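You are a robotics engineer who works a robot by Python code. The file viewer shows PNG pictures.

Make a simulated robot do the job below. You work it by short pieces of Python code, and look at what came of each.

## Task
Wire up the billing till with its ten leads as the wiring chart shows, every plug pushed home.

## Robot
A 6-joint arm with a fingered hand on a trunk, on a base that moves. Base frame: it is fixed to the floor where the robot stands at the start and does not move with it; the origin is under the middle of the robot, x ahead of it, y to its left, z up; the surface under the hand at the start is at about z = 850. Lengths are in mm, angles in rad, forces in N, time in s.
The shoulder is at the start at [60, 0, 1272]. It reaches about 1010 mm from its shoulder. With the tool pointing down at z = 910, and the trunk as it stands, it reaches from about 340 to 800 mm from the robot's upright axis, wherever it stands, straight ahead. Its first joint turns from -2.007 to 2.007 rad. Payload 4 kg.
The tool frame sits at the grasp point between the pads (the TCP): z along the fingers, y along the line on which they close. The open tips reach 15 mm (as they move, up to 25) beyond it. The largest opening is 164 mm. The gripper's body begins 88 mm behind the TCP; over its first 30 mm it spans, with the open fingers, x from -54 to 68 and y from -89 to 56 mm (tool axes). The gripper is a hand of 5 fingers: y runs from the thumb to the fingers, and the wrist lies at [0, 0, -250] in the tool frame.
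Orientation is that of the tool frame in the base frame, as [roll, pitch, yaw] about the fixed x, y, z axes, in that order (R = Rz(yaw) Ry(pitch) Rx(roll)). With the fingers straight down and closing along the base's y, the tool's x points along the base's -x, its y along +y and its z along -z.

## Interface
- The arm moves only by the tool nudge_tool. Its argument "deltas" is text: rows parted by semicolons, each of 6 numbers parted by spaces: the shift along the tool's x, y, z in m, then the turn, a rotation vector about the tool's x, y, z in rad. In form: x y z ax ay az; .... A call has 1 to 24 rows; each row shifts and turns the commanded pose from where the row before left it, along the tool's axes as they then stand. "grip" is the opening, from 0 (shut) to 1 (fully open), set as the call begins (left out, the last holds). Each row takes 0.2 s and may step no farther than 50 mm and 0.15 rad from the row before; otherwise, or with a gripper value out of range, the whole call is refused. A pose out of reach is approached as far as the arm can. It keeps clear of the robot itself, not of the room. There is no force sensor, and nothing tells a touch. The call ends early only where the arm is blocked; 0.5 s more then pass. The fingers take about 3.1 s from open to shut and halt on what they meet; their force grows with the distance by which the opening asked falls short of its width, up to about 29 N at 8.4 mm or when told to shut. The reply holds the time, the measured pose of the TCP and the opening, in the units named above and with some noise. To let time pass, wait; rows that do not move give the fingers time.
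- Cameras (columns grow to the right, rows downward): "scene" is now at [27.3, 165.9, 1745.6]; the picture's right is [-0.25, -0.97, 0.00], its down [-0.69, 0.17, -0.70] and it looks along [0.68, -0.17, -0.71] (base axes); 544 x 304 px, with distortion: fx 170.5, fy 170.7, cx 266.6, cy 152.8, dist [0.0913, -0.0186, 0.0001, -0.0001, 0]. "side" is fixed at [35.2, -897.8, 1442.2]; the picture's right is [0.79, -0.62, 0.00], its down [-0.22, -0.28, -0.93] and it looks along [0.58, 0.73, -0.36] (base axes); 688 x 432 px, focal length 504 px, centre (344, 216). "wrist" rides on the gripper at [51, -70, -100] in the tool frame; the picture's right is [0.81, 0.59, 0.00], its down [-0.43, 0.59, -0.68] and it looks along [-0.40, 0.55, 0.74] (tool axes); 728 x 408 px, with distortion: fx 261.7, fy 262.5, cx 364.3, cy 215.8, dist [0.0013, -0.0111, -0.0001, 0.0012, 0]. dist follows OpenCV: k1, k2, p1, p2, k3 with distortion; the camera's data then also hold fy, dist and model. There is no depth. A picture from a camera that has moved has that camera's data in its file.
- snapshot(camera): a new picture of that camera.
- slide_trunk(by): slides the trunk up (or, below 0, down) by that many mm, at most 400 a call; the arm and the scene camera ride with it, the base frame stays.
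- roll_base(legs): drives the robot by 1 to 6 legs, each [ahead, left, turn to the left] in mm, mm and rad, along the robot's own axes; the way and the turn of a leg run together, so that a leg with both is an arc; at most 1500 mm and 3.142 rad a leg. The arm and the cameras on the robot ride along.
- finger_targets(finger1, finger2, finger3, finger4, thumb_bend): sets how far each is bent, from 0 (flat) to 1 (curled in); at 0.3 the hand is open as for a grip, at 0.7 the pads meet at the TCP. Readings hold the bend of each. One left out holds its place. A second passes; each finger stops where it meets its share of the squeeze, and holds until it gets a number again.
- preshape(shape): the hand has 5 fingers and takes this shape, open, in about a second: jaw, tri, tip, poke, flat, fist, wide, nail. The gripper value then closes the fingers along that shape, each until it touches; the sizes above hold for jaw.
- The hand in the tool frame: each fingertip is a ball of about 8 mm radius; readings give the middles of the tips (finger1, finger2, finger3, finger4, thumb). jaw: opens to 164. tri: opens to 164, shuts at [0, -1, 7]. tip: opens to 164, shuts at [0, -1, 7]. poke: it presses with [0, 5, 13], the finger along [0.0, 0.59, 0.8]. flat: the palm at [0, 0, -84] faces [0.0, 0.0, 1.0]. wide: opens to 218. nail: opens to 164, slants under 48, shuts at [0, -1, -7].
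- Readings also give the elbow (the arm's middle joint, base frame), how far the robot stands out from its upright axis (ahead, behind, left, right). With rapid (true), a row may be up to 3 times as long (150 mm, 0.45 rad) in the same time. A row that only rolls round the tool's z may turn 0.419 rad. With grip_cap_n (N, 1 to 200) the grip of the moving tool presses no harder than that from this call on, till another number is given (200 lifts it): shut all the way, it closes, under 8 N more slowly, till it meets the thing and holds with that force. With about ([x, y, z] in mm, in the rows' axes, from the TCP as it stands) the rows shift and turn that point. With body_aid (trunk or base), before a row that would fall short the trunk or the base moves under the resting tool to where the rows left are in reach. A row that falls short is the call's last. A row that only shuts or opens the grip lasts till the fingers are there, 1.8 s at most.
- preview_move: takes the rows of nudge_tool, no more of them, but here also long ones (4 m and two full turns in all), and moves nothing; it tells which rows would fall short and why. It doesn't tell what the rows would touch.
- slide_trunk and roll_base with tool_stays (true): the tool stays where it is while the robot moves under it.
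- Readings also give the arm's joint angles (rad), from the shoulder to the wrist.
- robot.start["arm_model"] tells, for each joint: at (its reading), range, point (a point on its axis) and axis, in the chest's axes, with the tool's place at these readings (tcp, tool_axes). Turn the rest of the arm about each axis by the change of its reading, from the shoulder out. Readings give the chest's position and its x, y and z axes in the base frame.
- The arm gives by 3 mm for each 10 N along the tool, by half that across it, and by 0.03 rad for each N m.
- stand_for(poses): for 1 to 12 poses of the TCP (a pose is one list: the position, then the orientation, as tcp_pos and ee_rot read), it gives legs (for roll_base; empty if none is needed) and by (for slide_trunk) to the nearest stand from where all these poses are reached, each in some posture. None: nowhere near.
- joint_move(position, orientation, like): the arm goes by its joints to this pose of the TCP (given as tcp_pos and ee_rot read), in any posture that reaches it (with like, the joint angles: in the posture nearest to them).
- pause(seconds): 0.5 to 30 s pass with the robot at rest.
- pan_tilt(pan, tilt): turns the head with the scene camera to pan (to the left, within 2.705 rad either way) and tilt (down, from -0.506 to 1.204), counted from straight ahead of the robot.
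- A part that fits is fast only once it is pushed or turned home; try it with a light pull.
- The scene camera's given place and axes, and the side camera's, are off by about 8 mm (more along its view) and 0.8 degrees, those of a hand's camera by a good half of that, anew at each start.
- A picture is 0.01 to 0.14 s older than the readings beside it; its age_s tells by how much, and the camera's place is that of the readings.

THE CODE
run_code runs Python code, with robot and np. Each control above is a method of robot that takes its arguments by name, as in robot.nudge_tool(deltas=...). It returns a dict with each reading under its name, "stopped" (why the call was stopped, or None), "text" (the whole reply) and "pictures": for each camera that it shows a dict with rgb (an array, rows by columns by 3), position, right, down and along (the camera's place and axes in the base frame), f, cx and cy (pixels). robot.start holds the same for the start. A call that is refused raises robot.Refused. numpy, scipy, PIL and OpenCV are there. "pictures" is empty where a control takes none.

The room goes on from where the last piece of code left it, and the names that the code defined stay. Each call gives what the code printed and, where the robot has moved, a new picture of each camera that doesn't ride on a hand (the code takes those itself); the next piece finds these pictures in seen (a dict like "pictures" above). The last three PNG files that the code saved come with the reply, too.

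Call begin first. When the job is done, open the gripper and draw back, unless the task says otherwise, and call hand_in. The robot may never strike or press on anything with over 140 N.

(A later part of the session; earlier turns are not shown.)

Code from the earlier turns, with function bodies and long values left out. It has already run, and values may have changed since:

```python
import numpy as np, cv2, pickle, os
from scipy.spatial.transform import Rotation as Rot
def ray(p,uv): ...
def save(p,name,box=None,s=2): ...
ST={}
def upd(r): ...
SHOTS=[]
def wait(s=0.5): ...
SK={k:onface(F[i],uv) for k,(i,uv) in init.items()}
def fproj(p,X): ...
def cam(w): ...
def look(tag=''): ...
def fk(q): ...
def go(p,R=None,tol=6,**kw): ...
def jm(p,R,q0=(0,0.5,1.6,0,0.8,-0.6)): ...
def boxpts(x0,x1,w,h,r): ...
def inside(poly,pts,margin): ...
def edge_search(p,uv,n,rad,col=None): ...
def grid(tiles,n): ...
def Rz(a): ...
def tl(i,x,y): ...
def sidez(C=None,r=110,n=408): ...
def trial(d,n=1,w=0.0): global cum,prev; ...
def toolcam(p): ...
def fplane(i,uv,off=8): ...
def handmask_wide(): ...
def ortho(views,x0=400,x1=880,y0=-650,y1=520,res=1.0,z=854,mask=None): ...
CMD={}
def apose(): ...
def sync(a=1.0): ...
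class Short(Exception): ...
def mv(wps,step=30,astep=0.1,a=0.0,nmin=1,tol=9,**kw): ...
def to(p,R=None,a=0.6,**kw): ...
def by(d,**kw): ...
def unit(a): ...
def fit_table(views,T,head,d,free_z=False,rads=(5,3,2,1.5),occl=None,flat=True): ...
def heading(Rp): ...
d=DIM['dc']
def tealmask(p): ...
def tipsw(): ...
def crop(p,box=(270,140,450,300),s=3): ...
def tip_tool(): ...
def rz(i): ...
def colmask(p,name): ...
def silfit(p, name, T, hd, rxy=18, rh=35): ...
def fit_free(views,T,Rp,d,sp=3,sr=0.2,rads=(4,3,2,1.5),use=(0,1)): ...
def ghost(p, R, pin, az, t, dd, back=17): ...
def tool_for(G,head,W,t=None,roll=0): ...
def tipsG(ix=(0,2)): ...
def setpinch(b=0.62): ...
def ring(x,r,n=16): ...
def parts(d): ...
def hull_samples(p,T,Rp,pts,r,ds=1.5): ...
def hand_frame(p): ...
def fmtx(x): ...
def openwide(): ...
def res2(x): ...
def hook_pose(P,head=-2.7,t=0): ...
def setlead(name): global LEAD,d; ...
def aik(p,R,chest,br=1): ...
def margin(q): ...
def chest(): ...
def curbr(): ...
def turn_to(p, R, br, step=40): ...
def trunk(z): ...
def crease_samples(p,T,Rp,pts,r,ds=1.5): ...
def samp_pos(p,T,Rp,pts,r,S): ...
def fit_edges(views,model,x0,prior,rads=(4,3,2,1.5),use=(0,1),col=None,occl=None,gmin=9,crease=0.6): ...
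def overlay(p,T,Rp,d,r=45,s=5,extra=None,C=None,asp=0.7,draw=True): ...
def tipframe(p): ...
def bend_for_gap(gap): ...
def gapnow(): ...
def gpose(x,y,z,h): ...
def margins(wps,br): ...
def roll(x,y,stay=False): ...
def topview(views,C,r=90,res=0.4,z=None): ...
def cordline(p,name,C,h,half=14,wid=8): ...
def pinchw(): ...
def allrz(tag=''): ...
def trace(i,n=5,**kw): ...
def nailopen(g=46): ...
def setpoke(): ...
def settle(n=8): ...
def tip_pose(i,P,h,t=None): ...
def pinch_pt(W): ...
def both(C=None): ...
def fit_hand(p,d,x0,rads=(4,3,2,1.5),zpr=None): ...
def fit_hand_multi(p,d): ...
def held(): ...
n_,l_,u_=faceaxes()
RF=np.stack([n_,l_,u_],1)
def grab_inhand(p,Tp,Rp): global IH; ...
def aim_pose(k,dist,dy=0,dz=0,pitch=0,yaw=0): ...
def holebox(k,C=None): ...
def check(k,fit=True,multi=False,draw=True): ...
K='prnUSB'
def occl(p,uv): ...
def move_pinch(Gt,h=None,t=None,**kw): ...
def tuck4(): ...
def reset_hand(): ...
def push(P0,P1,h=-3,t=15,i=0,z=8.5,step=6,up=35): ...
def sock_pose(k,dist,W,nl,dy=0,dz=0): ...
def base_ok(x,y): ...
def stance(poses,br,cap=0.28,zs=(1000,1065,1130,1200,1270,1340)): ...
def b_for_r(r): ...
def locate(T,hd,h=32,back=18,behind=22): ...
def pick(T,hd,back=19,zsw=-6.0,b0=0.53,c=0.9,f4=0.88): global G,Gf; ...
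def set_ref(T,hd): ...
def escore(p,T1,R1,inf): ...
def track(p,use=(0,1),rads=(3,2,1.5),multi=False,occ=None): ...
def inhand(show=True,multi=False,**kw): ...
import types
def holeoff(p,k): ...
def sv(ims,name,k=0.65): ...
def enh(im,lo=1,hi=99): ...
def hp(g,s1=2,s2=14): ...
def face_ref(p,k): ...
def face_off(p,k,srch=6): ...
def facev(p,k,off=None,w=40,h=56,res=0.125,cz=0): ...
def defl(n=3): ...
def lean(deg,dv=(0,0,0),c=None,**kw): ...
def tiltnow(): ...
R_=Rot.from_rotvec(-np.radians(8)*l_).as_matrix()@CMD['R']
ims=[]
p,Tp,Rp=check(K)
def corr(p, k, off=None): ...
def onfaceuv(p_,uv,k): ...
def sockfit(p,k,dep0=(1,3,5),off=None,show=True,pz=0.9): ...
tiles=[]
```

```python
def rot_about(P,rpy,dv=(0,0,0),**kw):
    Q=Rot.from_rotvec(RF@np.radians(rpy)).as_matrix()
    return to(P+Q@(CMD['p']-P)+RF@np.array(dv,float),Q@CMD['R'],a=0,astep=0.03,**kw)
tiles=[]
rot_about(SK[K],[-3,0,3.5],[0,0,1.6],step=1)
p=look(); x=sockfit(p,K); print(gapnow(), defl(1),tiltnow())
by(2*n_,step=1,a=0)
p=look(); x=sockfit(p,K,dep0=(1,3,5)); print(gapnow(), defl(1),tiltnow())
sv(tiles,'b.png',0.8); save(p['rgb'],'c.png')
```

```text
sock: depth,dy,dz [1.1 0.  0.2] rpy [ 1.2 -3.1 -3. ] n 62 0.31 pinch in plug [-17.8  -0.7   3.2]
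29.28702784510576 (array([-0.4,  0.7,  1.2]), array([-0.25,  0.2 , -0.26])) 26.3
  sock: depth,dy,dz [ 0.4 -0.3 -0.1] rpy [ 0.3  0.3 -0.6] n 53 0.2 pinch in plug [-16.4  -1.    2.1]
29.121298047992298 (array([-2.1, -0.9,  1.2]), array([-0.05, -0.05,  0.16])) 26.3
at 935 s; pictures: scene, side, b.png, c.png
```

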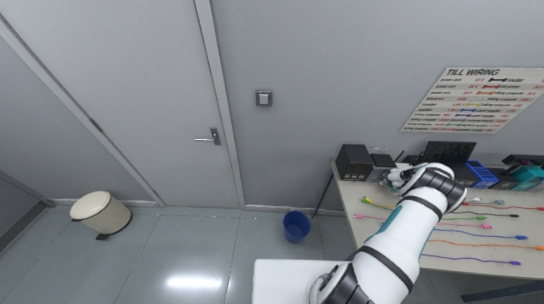

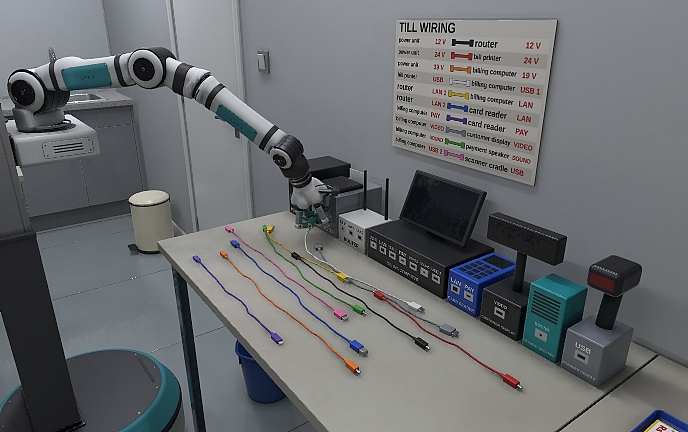

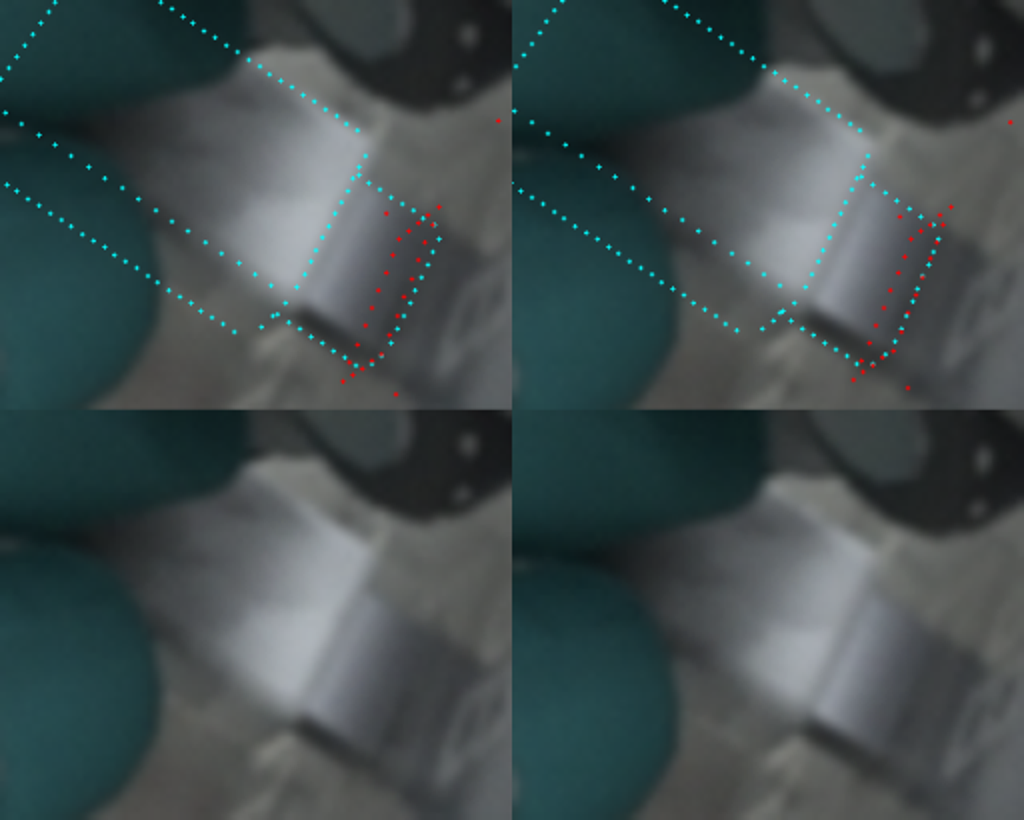

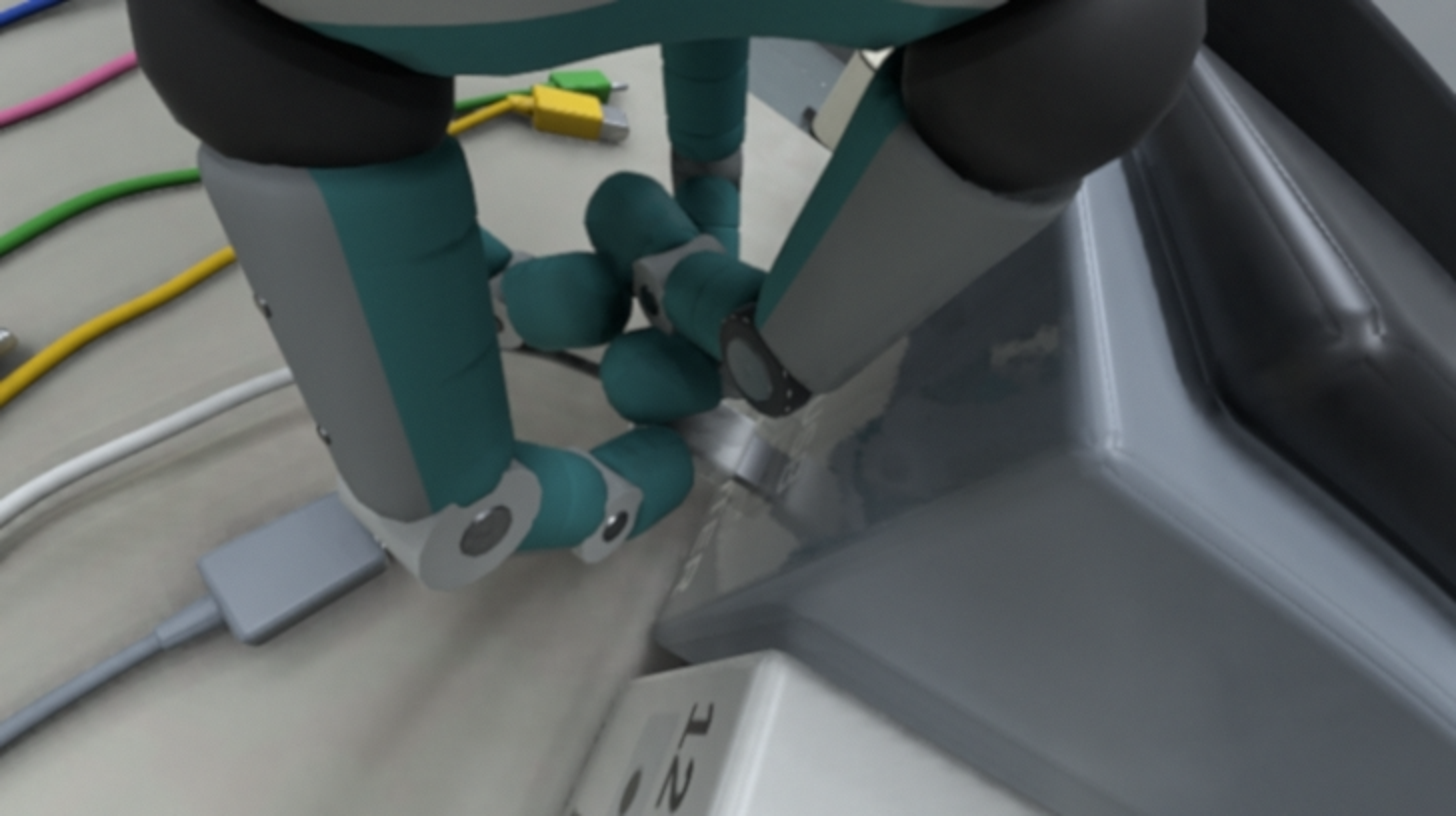

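```python
def zoomat(p,C,r=30,s=12,asp=0.8):
    u=fproj(p,np.array([C]))[0]; M=np.array([[s,0,s*(r-u[0])],[0,s,s*(r*asp-u[1])]]); return enh(cv2.warpAffine(p['rgb'],M,(int(2*r*s),int(2*r*asp*s)),flags=cv2.INTER_CUBIC))
ps_=[look() for _ in range(4)]; pa=dict(ps_[0]); pa['rgb']=np.mean([a['rgb'] for a in ps_],0).astype(np.uint8)
save(zoomat(pa,SK[K],40,10),'a.png',s=1); save(np.hstack([facev(pa,K,w=50,h=70),facev(cam(SHOTS[-7]),K,w=50,h=70)]),'b.png',s=1)
print(ST['bend'],ST['fingertips'])
```

```text
face off [ 1.75 -1.5 ] 0.56
  face off [ 2.75 -3.  ] 0.68
[0.69, 0.76, 0.72, 0.87, 1.0] [[18.5, -3.9, -0.5], [16.3, 21.7, -30.6], [-6.2, 11.1, -4.1], [15.3, 4.5, -21.5], [-0.2, 29.3, -42.4]]
at 935 s; pictures: a.png, b.png
```

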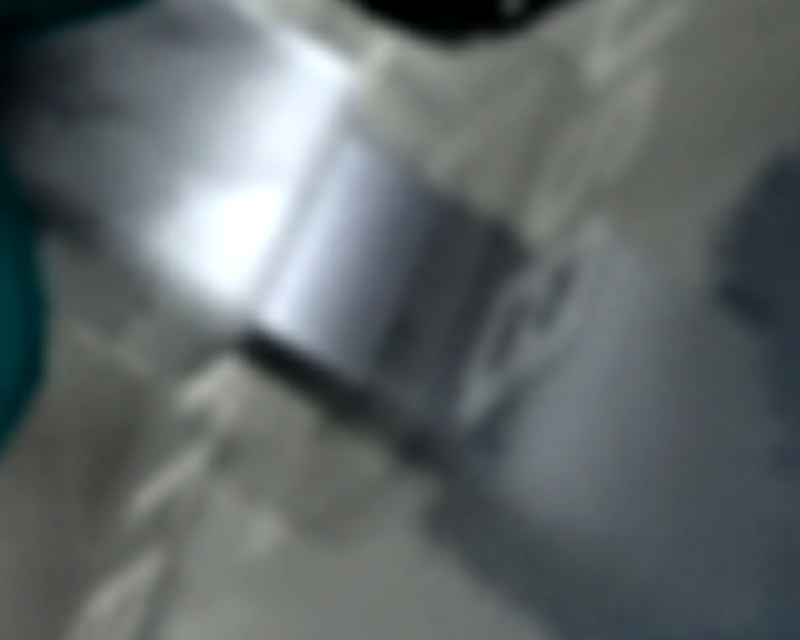

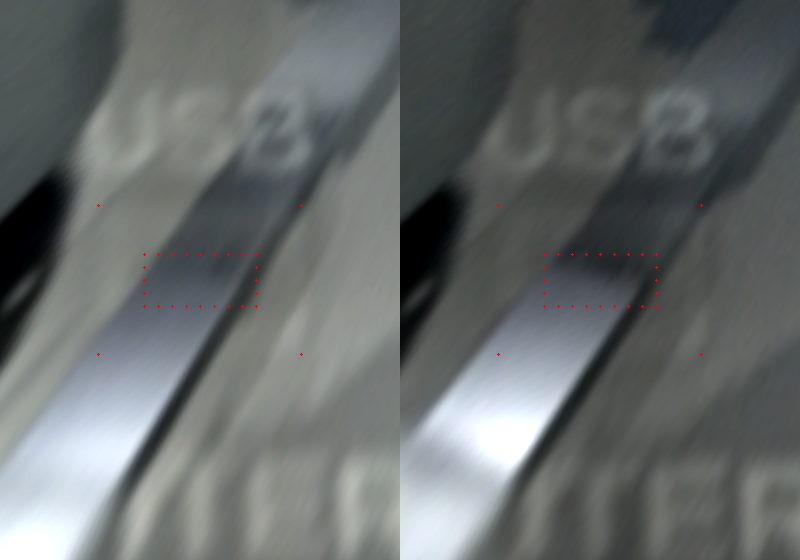

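```python
def zz(p,k=None): return zoomat(p,SK[k or K]-6*n_,30,7)
ims=[zz(look())]
wait(4); p=look(); ims.append(zz(p)); print(defl(1),gapnow())
for dv in ([0,1.5,0],[0,-3,0],[0,1.5,1.5],[0,0,-3],[0,0,1.5]):
    by(RF@np.array(dv,float),step=1,a=0); p=look(); ims.append(zz(p)); print(dv,defl(1),round(gapnow(),1)); sockfit(p,K,dep0=(1,3),show=False)
ims.append(ims[0]*0)
save(np.vstack([np.hstack(ims[:4]),np.hstack(ims[4:])]),'a.png',s=1)
```

```text
(array([-1.9, -1. ,  1.2]), array([-0.06, -0.06,  0.16])) 29.121298047992298
[0, 1.5, 0] (array([-1.2, -0. ,  1.1]), array([-0.  ,  0.05,  0.05])) 28.5
  sock: depth,dy,dz [ 0.9 -0.1  0. ] rpy [ 0.3 -2.1 -4.2] n 54 0.28 pinch in plug [-16.6  -0.6   2.4]
[0, -3, 0] (array([-1.4,  1. ,  0.8]), array([0.05, 0.16, 0.12])) 28.5
  sock: depth,dy,dz [ 0.6 -0.4 -0.3] rpy [-0.6 -0.5 -1.4] n 49 0.16 pinch in plug [-15.6  -0.9   2.1]
[0, 1.5, 1.5] (array([-1.2,  0.4,  0.1]), array([-0.08,  0.04,  0.03])) 28.9
  sock: depth,dy,dz [ 1.1 -0.3 -0.1] rpy [ 0.5  1.2 -2.9] n 52 0.21 pinch in plug [-15.8  -0.5   2.4]
[0, 0, -3] (array([-1.8,  0. ,  1.3]), array([-0.02,  0.06,  0.15])) 27.6
  sock: depth,dy,dz [ 0.8 -0.3 -0.2] rpy [-0.8 -1.7 -4.3] n 54 0.17 pinch in plug [-15.8  -0.5   2.7]
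[0, 0, 1.5] (array([-2.2, -0.3,  0.9]), array([0.01, 0.08, 0.07])) 29.4
  sock: depth,dy,dz [ 0.8 -0.5 -0.2] rpy [ 0.3  0.7 -3.3] n 52 0.23 pinch in plug [-15.9  -1.    2.9]
at 943 s; pictures: scene, side, a.png
```

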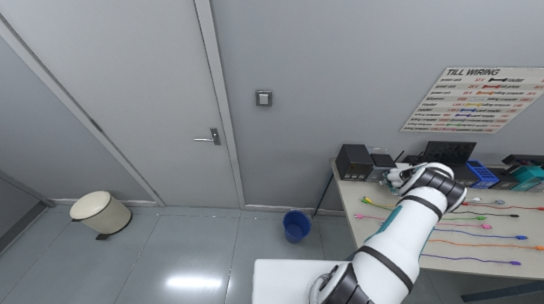

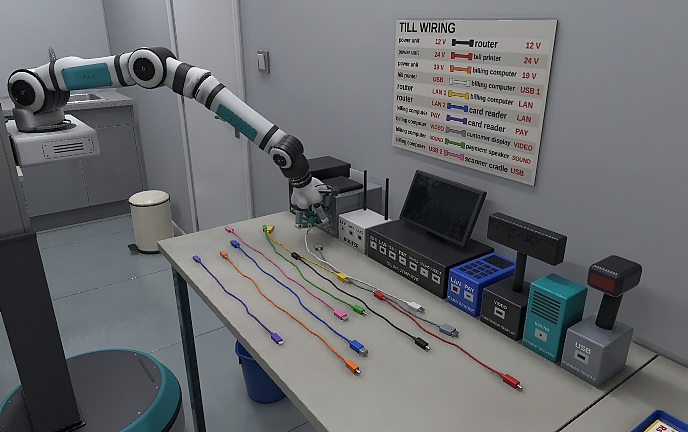

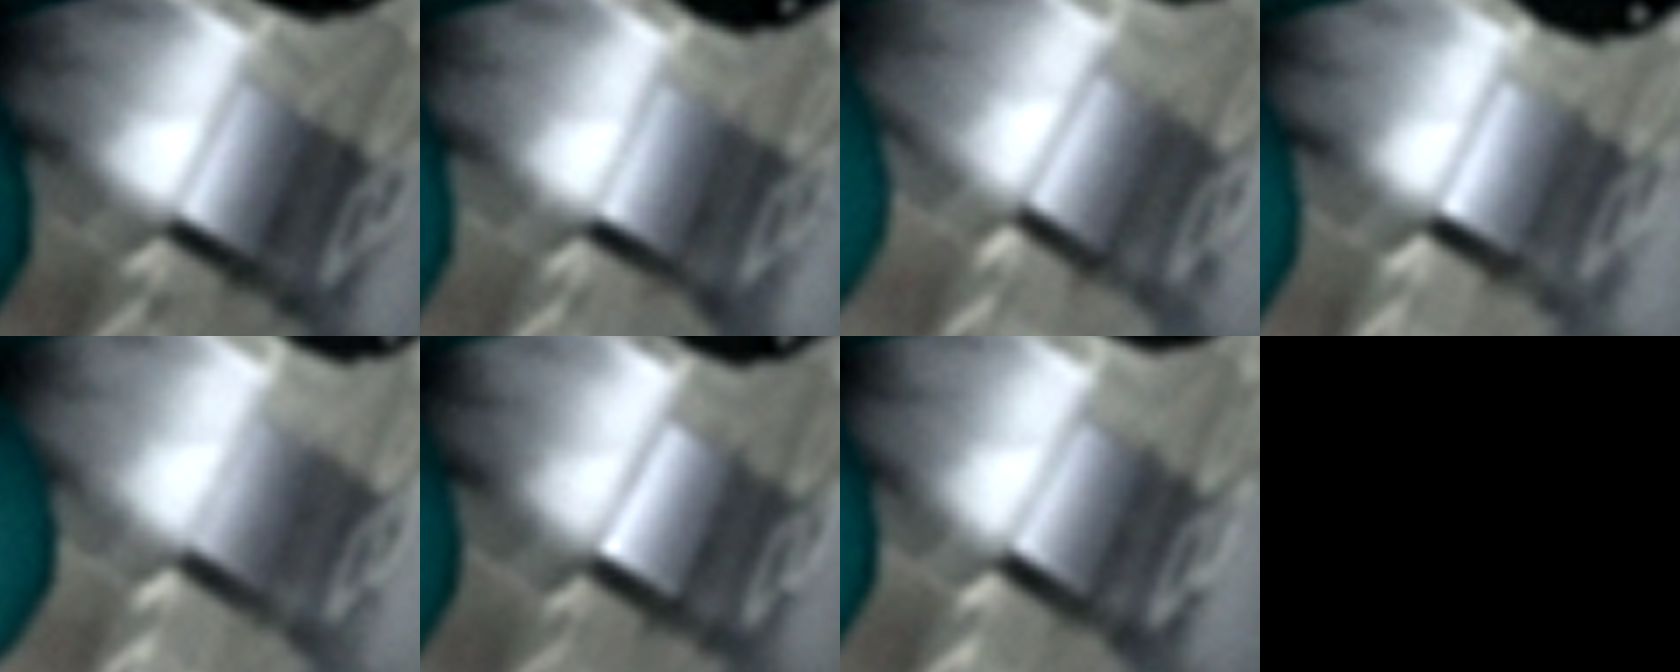

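```python
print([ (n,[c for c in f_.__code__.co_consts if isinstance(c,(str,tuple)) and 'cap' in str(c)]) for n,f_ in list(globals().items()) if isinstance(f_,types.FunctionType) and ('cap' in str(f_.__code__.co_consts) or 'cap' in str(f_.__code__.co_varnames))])
r=robot.pause(seconds=0.5); print(r['text'])
```

```text
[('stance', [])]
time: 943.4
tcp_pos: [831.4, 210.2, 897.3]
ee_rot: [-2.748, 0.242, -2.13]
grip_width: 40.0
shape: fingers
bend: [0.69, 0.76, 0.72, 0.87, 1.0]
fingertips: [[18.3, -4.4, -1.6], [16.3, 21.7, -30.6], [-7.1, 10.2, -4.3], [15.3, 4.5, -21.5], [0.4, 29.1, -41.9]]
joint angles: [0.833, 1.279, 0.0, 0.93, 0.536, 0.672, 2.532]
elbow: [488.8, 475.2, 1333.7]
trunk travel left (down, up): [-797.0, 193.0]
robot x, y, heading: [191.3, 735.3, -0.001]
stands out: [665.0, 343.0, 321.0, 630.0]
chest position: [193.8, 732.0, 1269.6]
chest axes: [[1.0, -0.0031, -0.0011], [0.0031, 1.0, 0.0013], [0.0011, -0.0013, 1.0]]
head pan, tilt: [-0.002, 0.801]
at 943 s; pictures: scene, side
```

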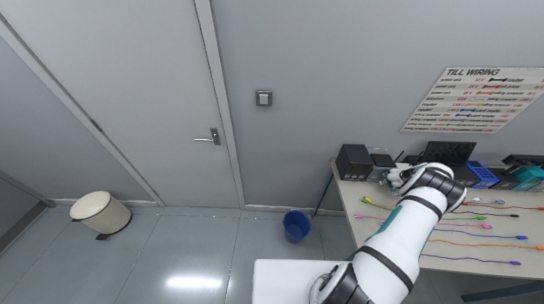

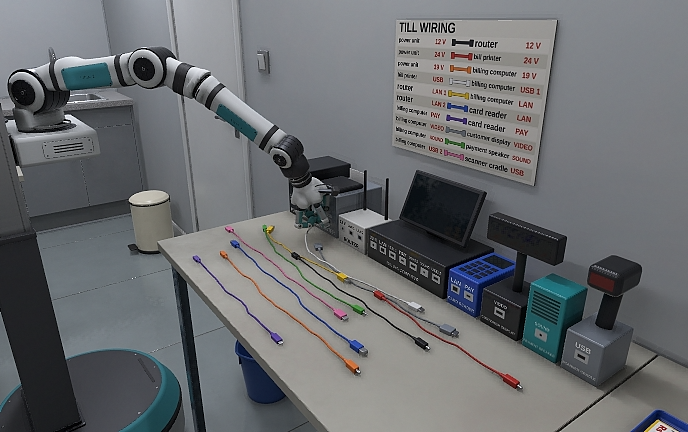

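```python
p0=look()
r=upd(robot.nudge_tool(deltas='0 0 0 0 0 0;0 0 0 0 0 0;0 0 0 0 0 0',grip_cap_n=200)); print([l for l in r['text'].split('\n') if any(w in l for w in ('bend','finger','shape','grip'))])
wait(1); p=look(); print(ST['bend'],ST['fingertips'],gapnow(),defl(1))
save(np.hstack([crop(p0,s=4),crop(p,s=4)]),'a.png',s=1)
```

```text
['grip_width: 40.0', 'shape: fingers', 'bend: [0.69, 0.76, 0.72, 0.87, 1.0]', 'fingertips: [[18.3, -4.4, -1.6], [16.3, 21.7, -30.6], [-7.1, 10.2, -4.3], [15.3, 4.5, -21.5], [0.4, 29.1, -41.9]]']
[0.69, 0.76, 0.72, 0.87, 1.0] [[18.3, -4.4, -1.6], [16.3, 21.7, -30.6], [-7.1, 10.2, -4.3], [15.3, 4.5, -21.5], [0.2, 28.7, -41.2]] 29.421250823172013 (array([-2.2, -0.2,  0.9]), array([0.02, 0.09, 0.07]))
at 945 s; pictures: scene, side, a.png
```

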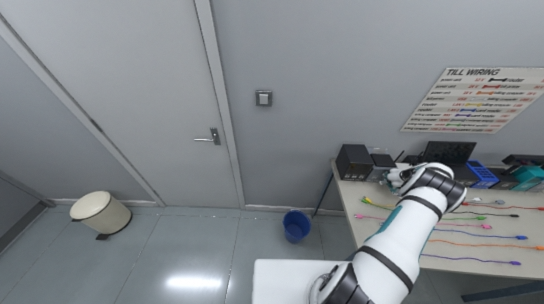

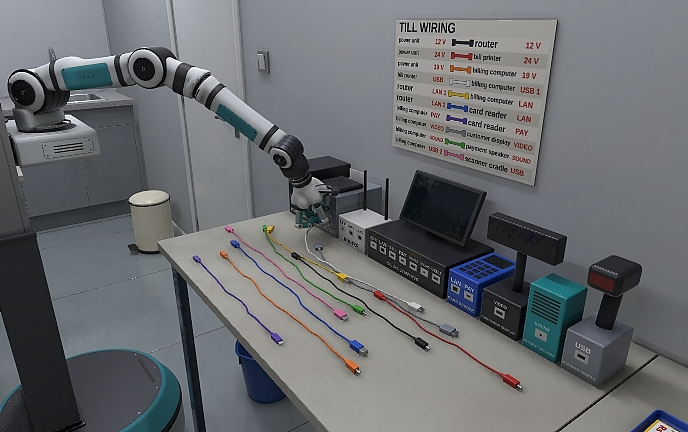

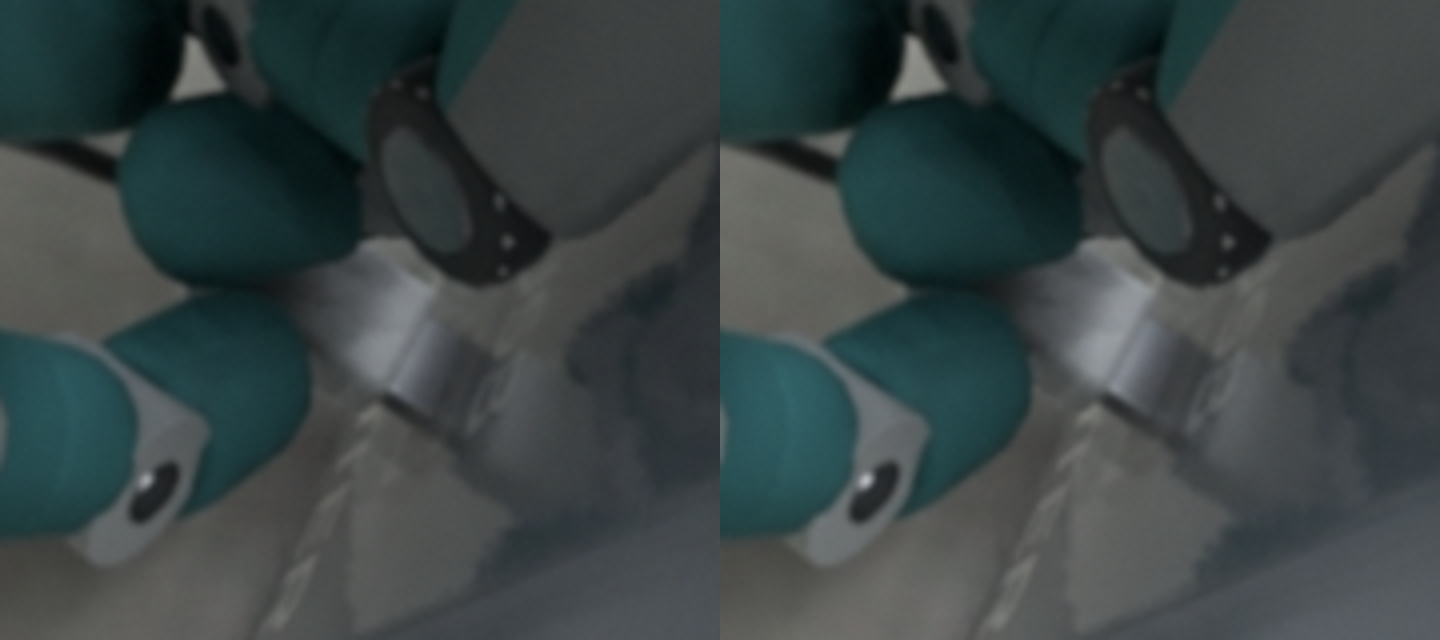

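```python
ims=[]
for k in range(4):
    by(-2*n_,step=1,a=0); p=look(); ims.append(zoomat(p,SK[K]-14*n_,45,4.6)); print(defl(1),round(gapnow(),1),ST['fingertips'][0],ST['fingertips'][2]); sockfit(p,K,dep0=(-3,-1,1),show=False)
save(np.hstack(ims),'a.png',s=1)
```

```text
(array([-0.7, -0.1,  1.3]), array([0.  , 0.06, 0.07])) 27.0 [16.3, -3.9, -1.0] [-6.6, 10.0, -4.2]
  sock: depth,dy,dz [ 1.3 -0.4  0. ] rpy [ 0.8 -0.5 -4.1] n 57 0.27 pinch in plug [-16.3  -0.5   3.6]
(array([0.4, 0.3, 0.4]), array([-0.1 , -0.01,  0.06])) 29.2 [17.1, -6.0, -0.4] [-8.0, 8.4, -4.1]
  sock: depth,dy,dz [ 1.4 -0.2 -0. ] rpy [ 1.6  0.2 -4.2] n 57 0.25 pinch in plug [-16.8  -0.9   2.6]
(array([-0.2,  2.2,  0.5]), array([ 0.01, -0.02,  0.17])) 29.0 [16.4, -6.7, -1.2] [-8.2, 8.5, -3.8]
  sock: depth,dy,dz [ 1.6 -0.4 -0.1] rpy [ 1.4 -1.1 -4.2] n 66 0.25 pinch in plug [-18.3   0.1   3.3]
(array([-2.4,  1. ,  1.4]), array([ 0.08, -0.03,  0.09])) 28.5 [16.5, -6.6, -0.2] [-6.9, 9.1, -4.4]
  sock: depth,dy,dz [-3.6  0.9  0.5] rpy [-0.1 -0.1  1.4] n 82 0.24 pinch in plug [-18.1  -0.3   2.5]
at 949 s; pictures: scene, side, a.png
```

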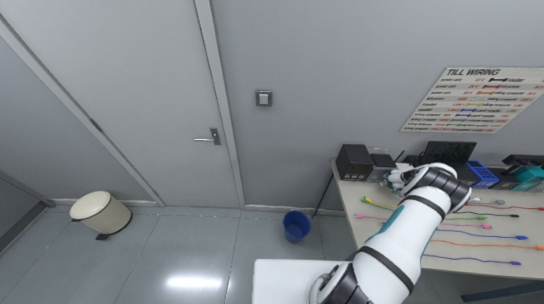

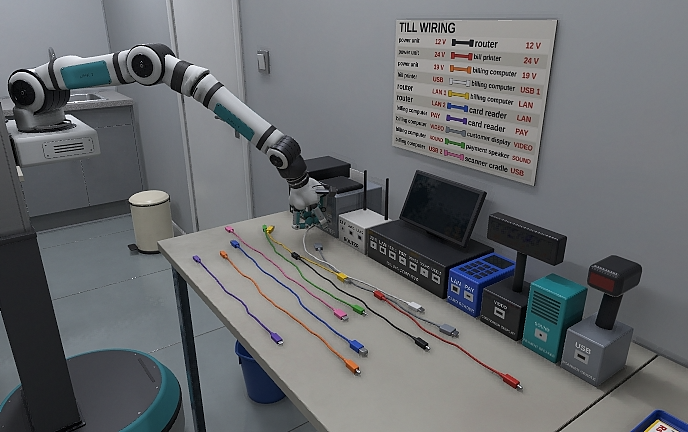

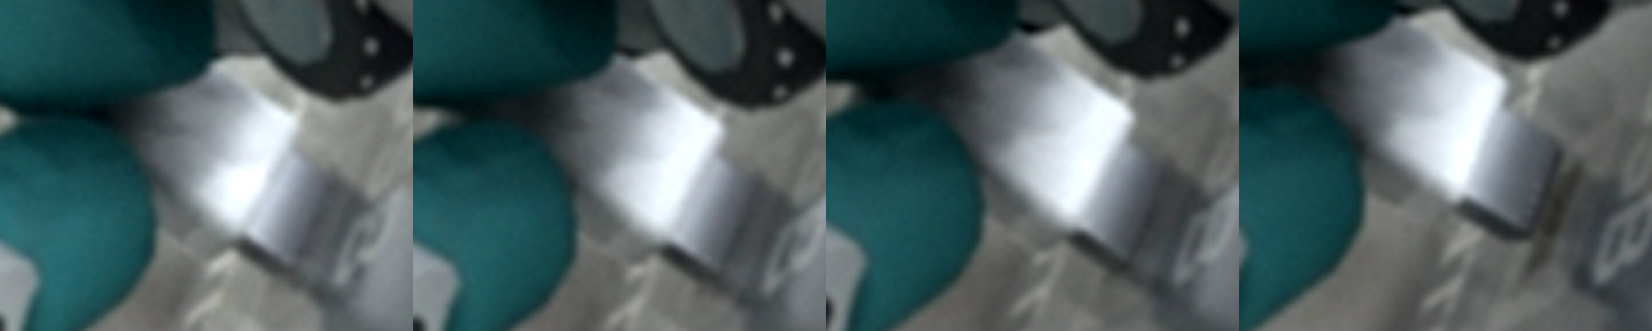

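```python
for i in range(len(SHOTS)-34,len(SHOTS)):
    s=SHOTS[i]; print(i,((s['tcp']-SK[K])@RF).round(1),s['tips'][0],s['tips'][2])
```

```text
163 [-63.8  -1.1   1.2] [14.7 -5.8 -1.6] [-7.7 10.7 -2.8]
164 [-38.1   1.9  -4.5] [14.7 -5.8 -1.6] [-7.7 10.7 -2.8]
165 [-29.8   3.5  -4.6] [16.6 -6.3 -2.2] [-7.7 10.7 -2.8]
166 [-27.4   1.7  -4.4] [16.6 -6.3 -2.2] [-7.7 10.7 -2.8]
167 [-24.4   2.5  -3.8] [16.4 -5.  -1.1] [-7.2 10.6 -3.4]
168 [-23.6   2.6  -3.5] [17.2 -4.2 -1.2] [-6.8 11.7 -2.9]
169 [-30.    4.   -4.6] [16.4 -5.8 -1.1] [-6.2 10.3 -4.7]
170 [-28.3   2.8  -2. ] [16.4 -5.8 -1.1] [-6.2 10.3 -4.7]
171 [-24.6   3.3  -2.2] [16.6 -5.  -1.1] [-6.8 11.1 -3.9]
172 [-24.9   2.8  -1.8] [17.8 -5.  -0.8] [-6.9 12.  -3.7]
173 [-28.2   4.   -1.5] [16.2 -6.  -1. ] [-6.8 10.5 -4.1]
174 [-23.    3.   -0.9] [18.  -4.6 -0.9] [-8.  10.7 -4.1]
175 [-22.7   2.3  -0.8] [18.  -4.6 -0.9] [-8.  10.7 -4.1]
176 [-21.3   1.8  -0.9] [18.  -4.6 -0.9] [-8.  10.7 -4.1]
177 [-21.2   4.3   1.2] [17.7 -2.7 -1.1] [-6.2 10.9 -4.1]
178 [-19.2   3.7   3.2] [18.5 -3.9 -0.5] [-6.5 10.9 -4.2]
179 [-19.1   2.3   2.9] [18.5 -3.9 -0.5] [-6.2 11.1 -4.1]
180 [-19.1   2.3   2.9] [18.5 -3.9 -0.5] [-6.2 11.1 -4.1]
181 [-19.1   2.3   2.9] [18.5 -3.9 -0.5] [-6.2 11.1 -4.1]
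182 [-19.1   2.3   2.9] [18.5 -3.9 -0.5] [-6.2 11.1 -4.1]
183 [-19.1   2.3   2.9] [18.5 -3.9 -0.5] [-6.2 11.1 -4.1]
184 [-19.1   2.3   2.9] [18.5 -3.9 -0.5] [-6.2 11.1 -4.1]
185 [-19.    2.2   2.9] [18.5 -3.9 -0.5] [-6.2 11.1 -4.1]
186 [-19.3   5.3   1.8] [18.5 -2.7 -0.6] [-6.2 11.1 -4.1]
187 [-18.3   3.2   1.8] [17.9 -3.8 -0.6] [-6.2 11.1 -4.1]
188 [-18.9   3.9   3.4] [17.9 -3.8 -0.6] [-7.1 10.2 -4.3]
189 [-19.2   4.5   0.4] [16.5 -3.9 -1.5] [-7.1 10.2 -4.3]
190 [-18.8   2.9   1.7] [18.3 -4.4 -1.6] [-7.1 10.2 -4.3]
191 [-18.8   2.9   1.7] [18.3 -4.4 -1.6] [-7.1 10.2 -4.3]
192 [-18.7   2.9   1.8] [18.3 -4.4 -1.6] [-7.1 10.2 -4.3]
193 [-19.2   3.    2.1] [16.3 -3.9 -1. ] [-6.6 10.  -4.2]
194 [-20.7   3.5   1. ] [17.1 -6.  -0.4] [-8.   8.4 -4.1]
195 [-23.1   5.7   2.2] [16.4 -6.7 -1.2] [-8.2  8.5 -3.8]
196 [-27.3   4.7   2.9] [16.5 -6.6 -0.2] [-6.9  9.1 -4.4]
at 949 s; pictures: none, as the robot has not moved
```

```python
def zb(i,r=32,s=8):
    q=cam(SHOTS[i]); im=zoomat(q,SK[K]+2*u_,r,s); cv2.putText(im,str(i),(5,25),0,0.8,(255,0,0),2); return im
save(np.vstack([np.hstack([zb(i) for i in row]) for row in ((168,172,174),(176,177,185),(194,195,196))]),'a.png',s=1)
```

```text
at 949 s; pictures: a.png
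```

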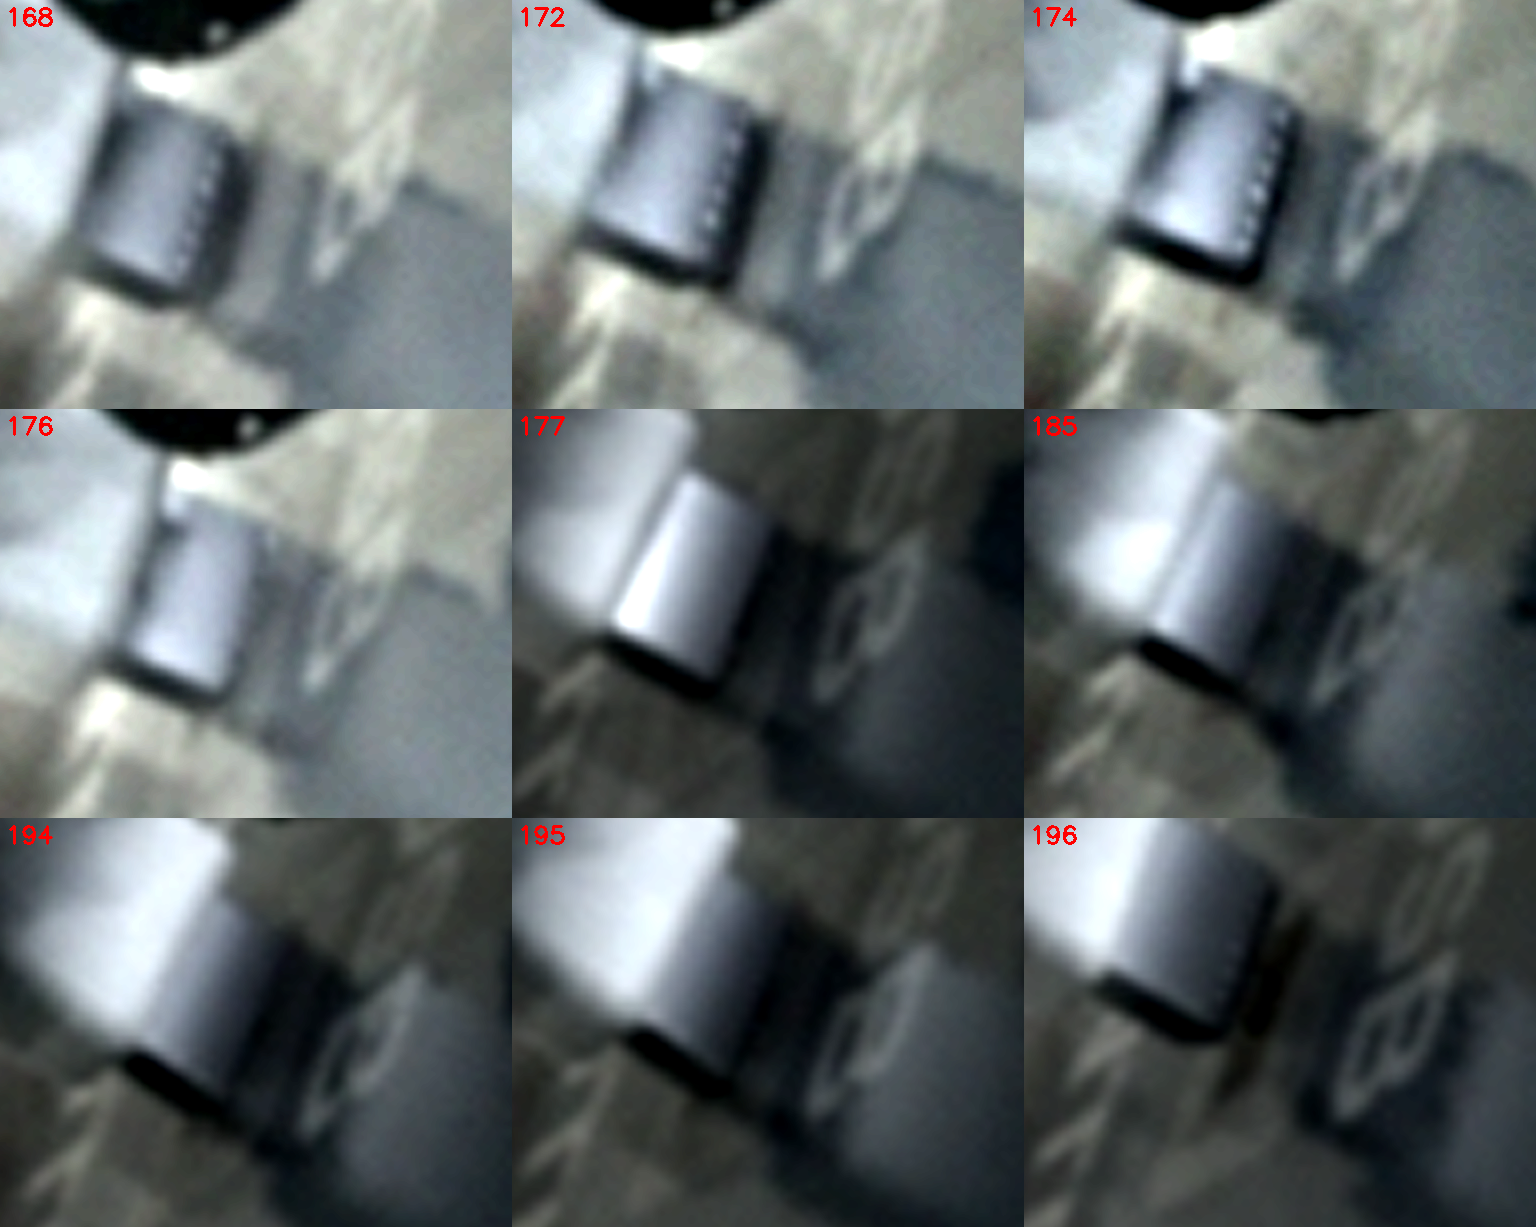

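```python
def mirror(q,k):
    m=dict(q); F=np.eye(3)-2*np.outer(n_,n_); m['position']=SK[k]+F@(q['position']-SK[k])
    for a in ('right','down','along'): m[a]=F@q[a]
    m['mir']=True; return m
def drawm(q,T_,Rp,k,r=40,s=10):
    C=SK[k]; im=zoomat(q,C,r,s); im=np.ascontiguousarray(im); u=fproj(q,np.array([C]))[0]
    L,W,H,nl,nw,nh=d['L'],d['W'],d['H'],d['nl'],d['nw'],d['nh']
    for v,col in ((q,(0,255,255)),(mirror(q,k),(255,200,0))):
        for (x0,x1,w,h) in ((-L,0,W,H),(0,nl,nw,nh)):
            E=[((x0,a*w/2,b*h/2),(x1,a*w/2,b*h/2)) for a,b in ((1,1),(-1,1),(-1,-1))]+([((x1,-w/2,h/2),(x1,w/2,h/2)),((x1,-w/2,h/2),(x1,-w/2,-h/2))] if x1==0 else [])
            for a,b in E:
                for t in np.linspace(0,1,12):
                    X=T_+Rp@(np.array(a)*(1-t)+np.array(b)*t)
                    if (X-C)@n_<0:
                        w_=fproj(v,X[None])[0]; cv2.circle(im,(int(s*(w_[0]-u[0]+r)),int(s*(w_[1]-u[1]+r*.8))),1,col,-1)
    for P in holebox(k):
        w_=fproj(q,P[None])[0]; cv2.circle(im,(int(s*(w_[0]-u[0]+r)),int(s*(w_[1]-u[1]+r*.8))),1,(255,0,0),-1)
    return im
pa=dict(cam(SHOTS[181])); pa['rgb']=np.mean([SHOTS[i]['rgb'] for i in range(179,186)],0).astype(np.uint8); pa.pop('teal',None)
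ims=[]
for q0 in (pa,cam(SHOTS[195])):
    x=sockfit(q0,K,show=False); q=corr(q0,K); Rp=RF@Rot.from_euler('xyz',x[3:]).as_matrix(); ims.append(drawm(q,SK[K]+RF@x[:3]-Rp@[d['nl'],0,0],Rp,K))
save(np.hstack(ims),'a.png',s=1)
```

```text
sock: depth,dy,dz [ 4.8 -0.  -0.1] rpy [-4.   2.  -4.1] n 27 0.39 pinch in plug [-21.4   2.    4.8]
  sock: depth,dy,dz [ 1.7 -0.4 -0. ] rpy [ 1.9 -1.2 -3.7] n 65 0.25 pinch in plug [-18.5   0.3   3.3]
at 949 s; pictures: a.png
```

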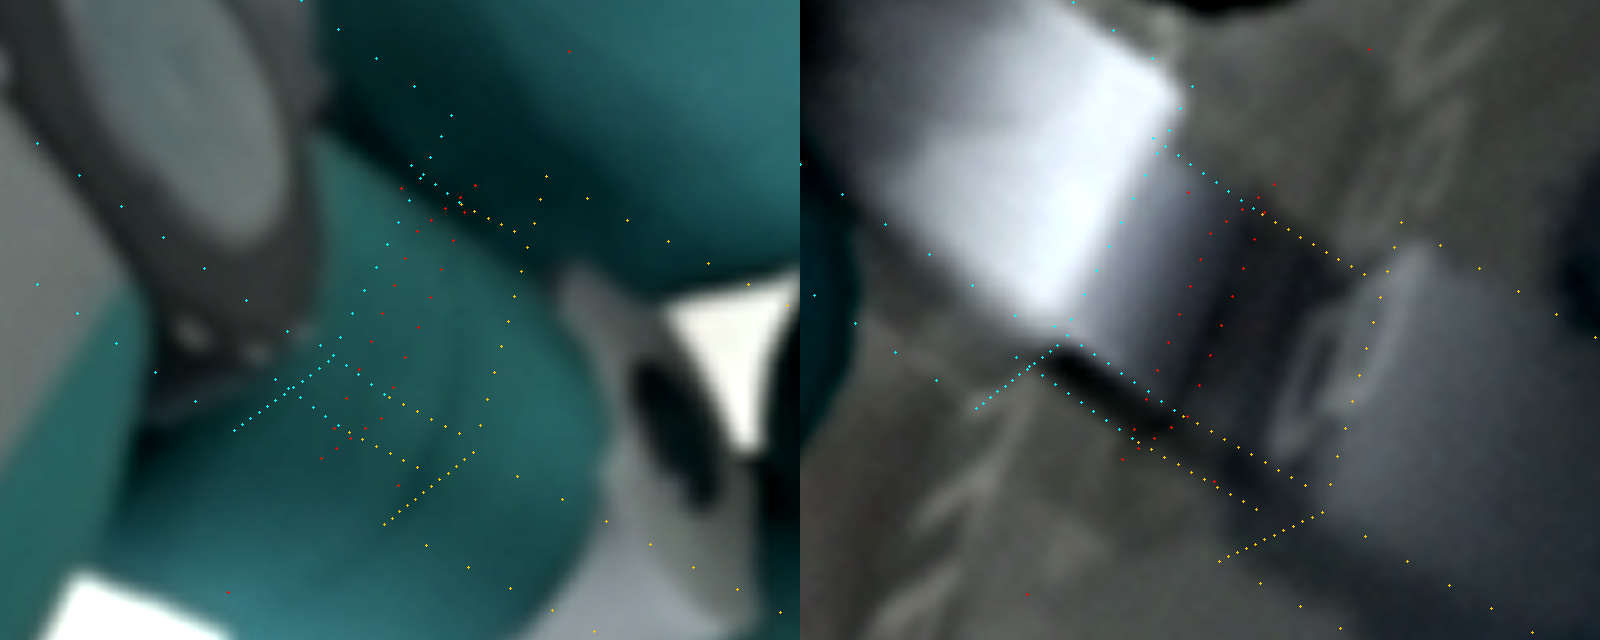

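```python
def tmatch(a,b,box,s=7):
    x0,y0,x1,y1=box; A=hp(a['rgb'].mean(2),.7,4); B=hp(b['rgb'].mean(2),.7,4)
    c=cv2.matchTemplate(B[y0-s:y1+s,x0-s:x1+s],A[y0:y1,x0:x1],cv2.TM_CCOEFF_NORMED); j,i=np.unravel_index(c.argmax(),c.shape)
    if not(0<j<2*s and 0<i<2*s): return np.array([np.nan]*2)
    di=0.5*(c[j,i-1]-c[j,i+1])/(c[j,i-1]-2*c[j,i]+c[j,i+1]); dj=0.5*(c[j-1,i]-c[j+1,i])/(c[j-1,i]-2*c[j,i]+c[j+1,i])
    return np.array([i+di-s,j+dj-s])
B1=(295,245,325,282); B1k=(232,250,265,283); B3=(335,82,372,108); B4=(362,160,400,200)
a=cam(SHOTS[196])
for i in [163,165,166,167,168,169,170,171,172,173,174,175,176,177,178,179,185,186,187,188,189,190,193,194,195]:
    b=cam(SHOTS[i]); print(i,'f1',tmatch(a,b,B1).round(1),tmatch(a,b,B1k).round(1),'f3',tmatch(a,b,B3).round(1),'f4',tmatch(a,b,B4).round(1))
save(np.hstack([enh(crop(cam(SHOTS[i]),box=(290,170,410,290),s=4)) for i in (194,195,196)]),'a.png',s=1)
```

```text
163 f1 [ 0.3 -3.5] [-0.5 -2.5] f3 [-0.1 -1.4] f4 [-1.5 -1.8]
165 f1 [ 0.  -3.5] [-0.4 -2.1] f3 [-0.1 -0.3] f4 [-1.5 -2.3]
166 f1 [-0.  -3.5] [-0.5 -2.1] f3 [-0.1 -0.2] f4 [-1.3 -1.6]
167 f1 [-1.9 -3.5] [-2.5 -1.9] f3 [-1.2 -1.3] f4 [-1.5 -2.4]
168 f1 [-4.  -3.8] [-4.2 -2.3] f3 [-2.3 -1.7] f4 [0.9 0.6]
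169 f1 [-1.7 -2. ] [-2.2 -1. ] f3 [-0.7 -1.4] f4 [-1.5 -2.3]
170 f1 [-1.7 -2. ] [-2.3 -1.1] f3 [-0.8 -1. ] f4 [ 0.1 -0.4]
171 f1 [-1.8 -2.2] [-2.3 -1.1] f3 [-0.8 -1.3] f4 [-1.4 -1.6]
172 f1 [-2.3 -3. ] [-2.9 -1.6] f3 [-1.3 -0.9] f4 [1.  0.6]
173 f1 [-1.8 -2.1] [-2.3 -1.1] f3 [-0.7 -1.4] f4 [-1.3 -1.6]
174 f1 [-3.1 -2.4] [-3.1 -1.7] f3 [-1.7 -2.3] f4 [-0.8 -1.5]
175 f1 [-4.3 -3. ] [-4.6 -1.8] f3 [-1.9 -2.5] f4 [-0.3 -0.7]
176 f1 [-4.2 -3. ] [-4.5 -2.2] f3 [-2.  -2.9] f4 [-0.4 -0.9]
177 f1 [nan nan] [nan nan] f3 [-2.1 -2.2] f4 [-1.  -1.5]
178 f1 [nan nan] [-5.3 -2.9] f3 [-1.4 -1. ] f4 [-0.9 -1.3]
179 f1 [nan nan] [-5.3 -2.9] f3 [-2.2 -2.1] f4 [-1.5 -1.6]
185 f1 [nan nan] [-5.2 -2.9] f3 [-2.4 -1.6] f4 [-0.1 -0.4]
186 f1 [nan nan] [-5.8 -2.8] f3 [-2.  -2.1] f4 [-1.  -1.5]
187 f1 [-6.2 -4.1] [-5.1 -3. ] f3 [-2.3 -1.6] f4 [ 0.3 -0.1]
188 f1 [-6.  -3.2] [-4.6 -2.6] f3 [-1.8 -1.8] f4 [ 0.2 -0. ]
189 f1 [-5.  -3.6] [-3.9 -2.7] f3 [-1.1 -0.9] f4 [-0.2 -0.4]
190 f1 [-6.  -3.4] [-4.4 -3.1] f3 [-1.3 -1. ] f4 [-1.  -1.5]
193 f1 [-5.1 -3.6] [-4.1 -2.8] f3 [-1.  -1.1] f4 [-0.9 -1.3]
194 f1 [-1.7 -1.5] [-1.5 -0.9] f3 [0.9 1.2] f4 [0.8 0.9]
195 f1 [-0.2 -0.3] [-0.2 -0.2] f3 [1.7 2.2] f4 [0.6 0.9]
at 949 s; pictures: a.png
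```

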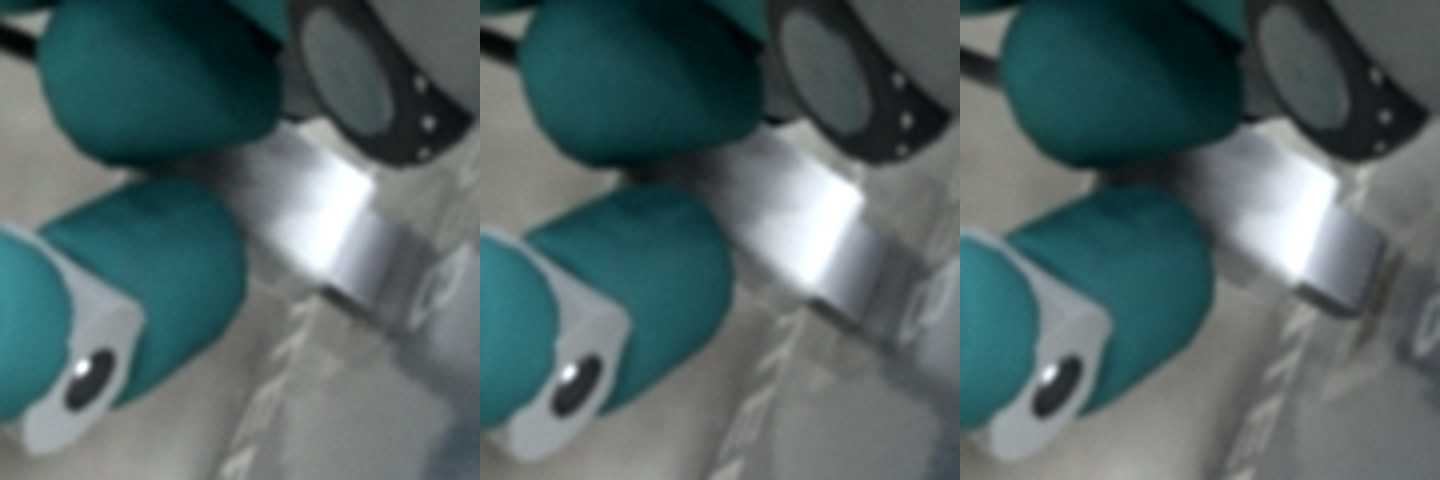

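```python
ims=[]; fv=[]; a0=look()
def frc(p): return np.r_[tmatch(a0,p,B1k),tmatch(a0,p,B3)].round(1)
for dv in ([2.5,-1.2,0],[2,0,0],[2,0,0]):
    by(RF@np.array(dv,float),step=1,a=0); p=look(); ims.append(zoomat(p,SK[K],32,8)); print(dv,defl(1)[0],frc(p)); fv.append(facev(p,K))
save(np.hstack(ims),'a.png',s=1); save(np.hstack(fv),'b.png',s=1)
```

```text
[2.5, -1.2, 0] [-1.7  0.9  0.9] [-0.  -0.  -0.2  0.2]
  face off [0.25 0.25] 0.8
[2, 0, 0] [-1.7  0.6  1. ] [-0.5 -0.5 -1.4 -0.9]
  face off [ 0.25 -0.  ] 0.73
[2, 0, 0] [-3.   0.1  0.5] [-1.  -0.8 -2.3 -1.5]
  face off [ 1.25 -0.75] 0.64
at 951 s; pictures: scene, side, a.png, b.png
```

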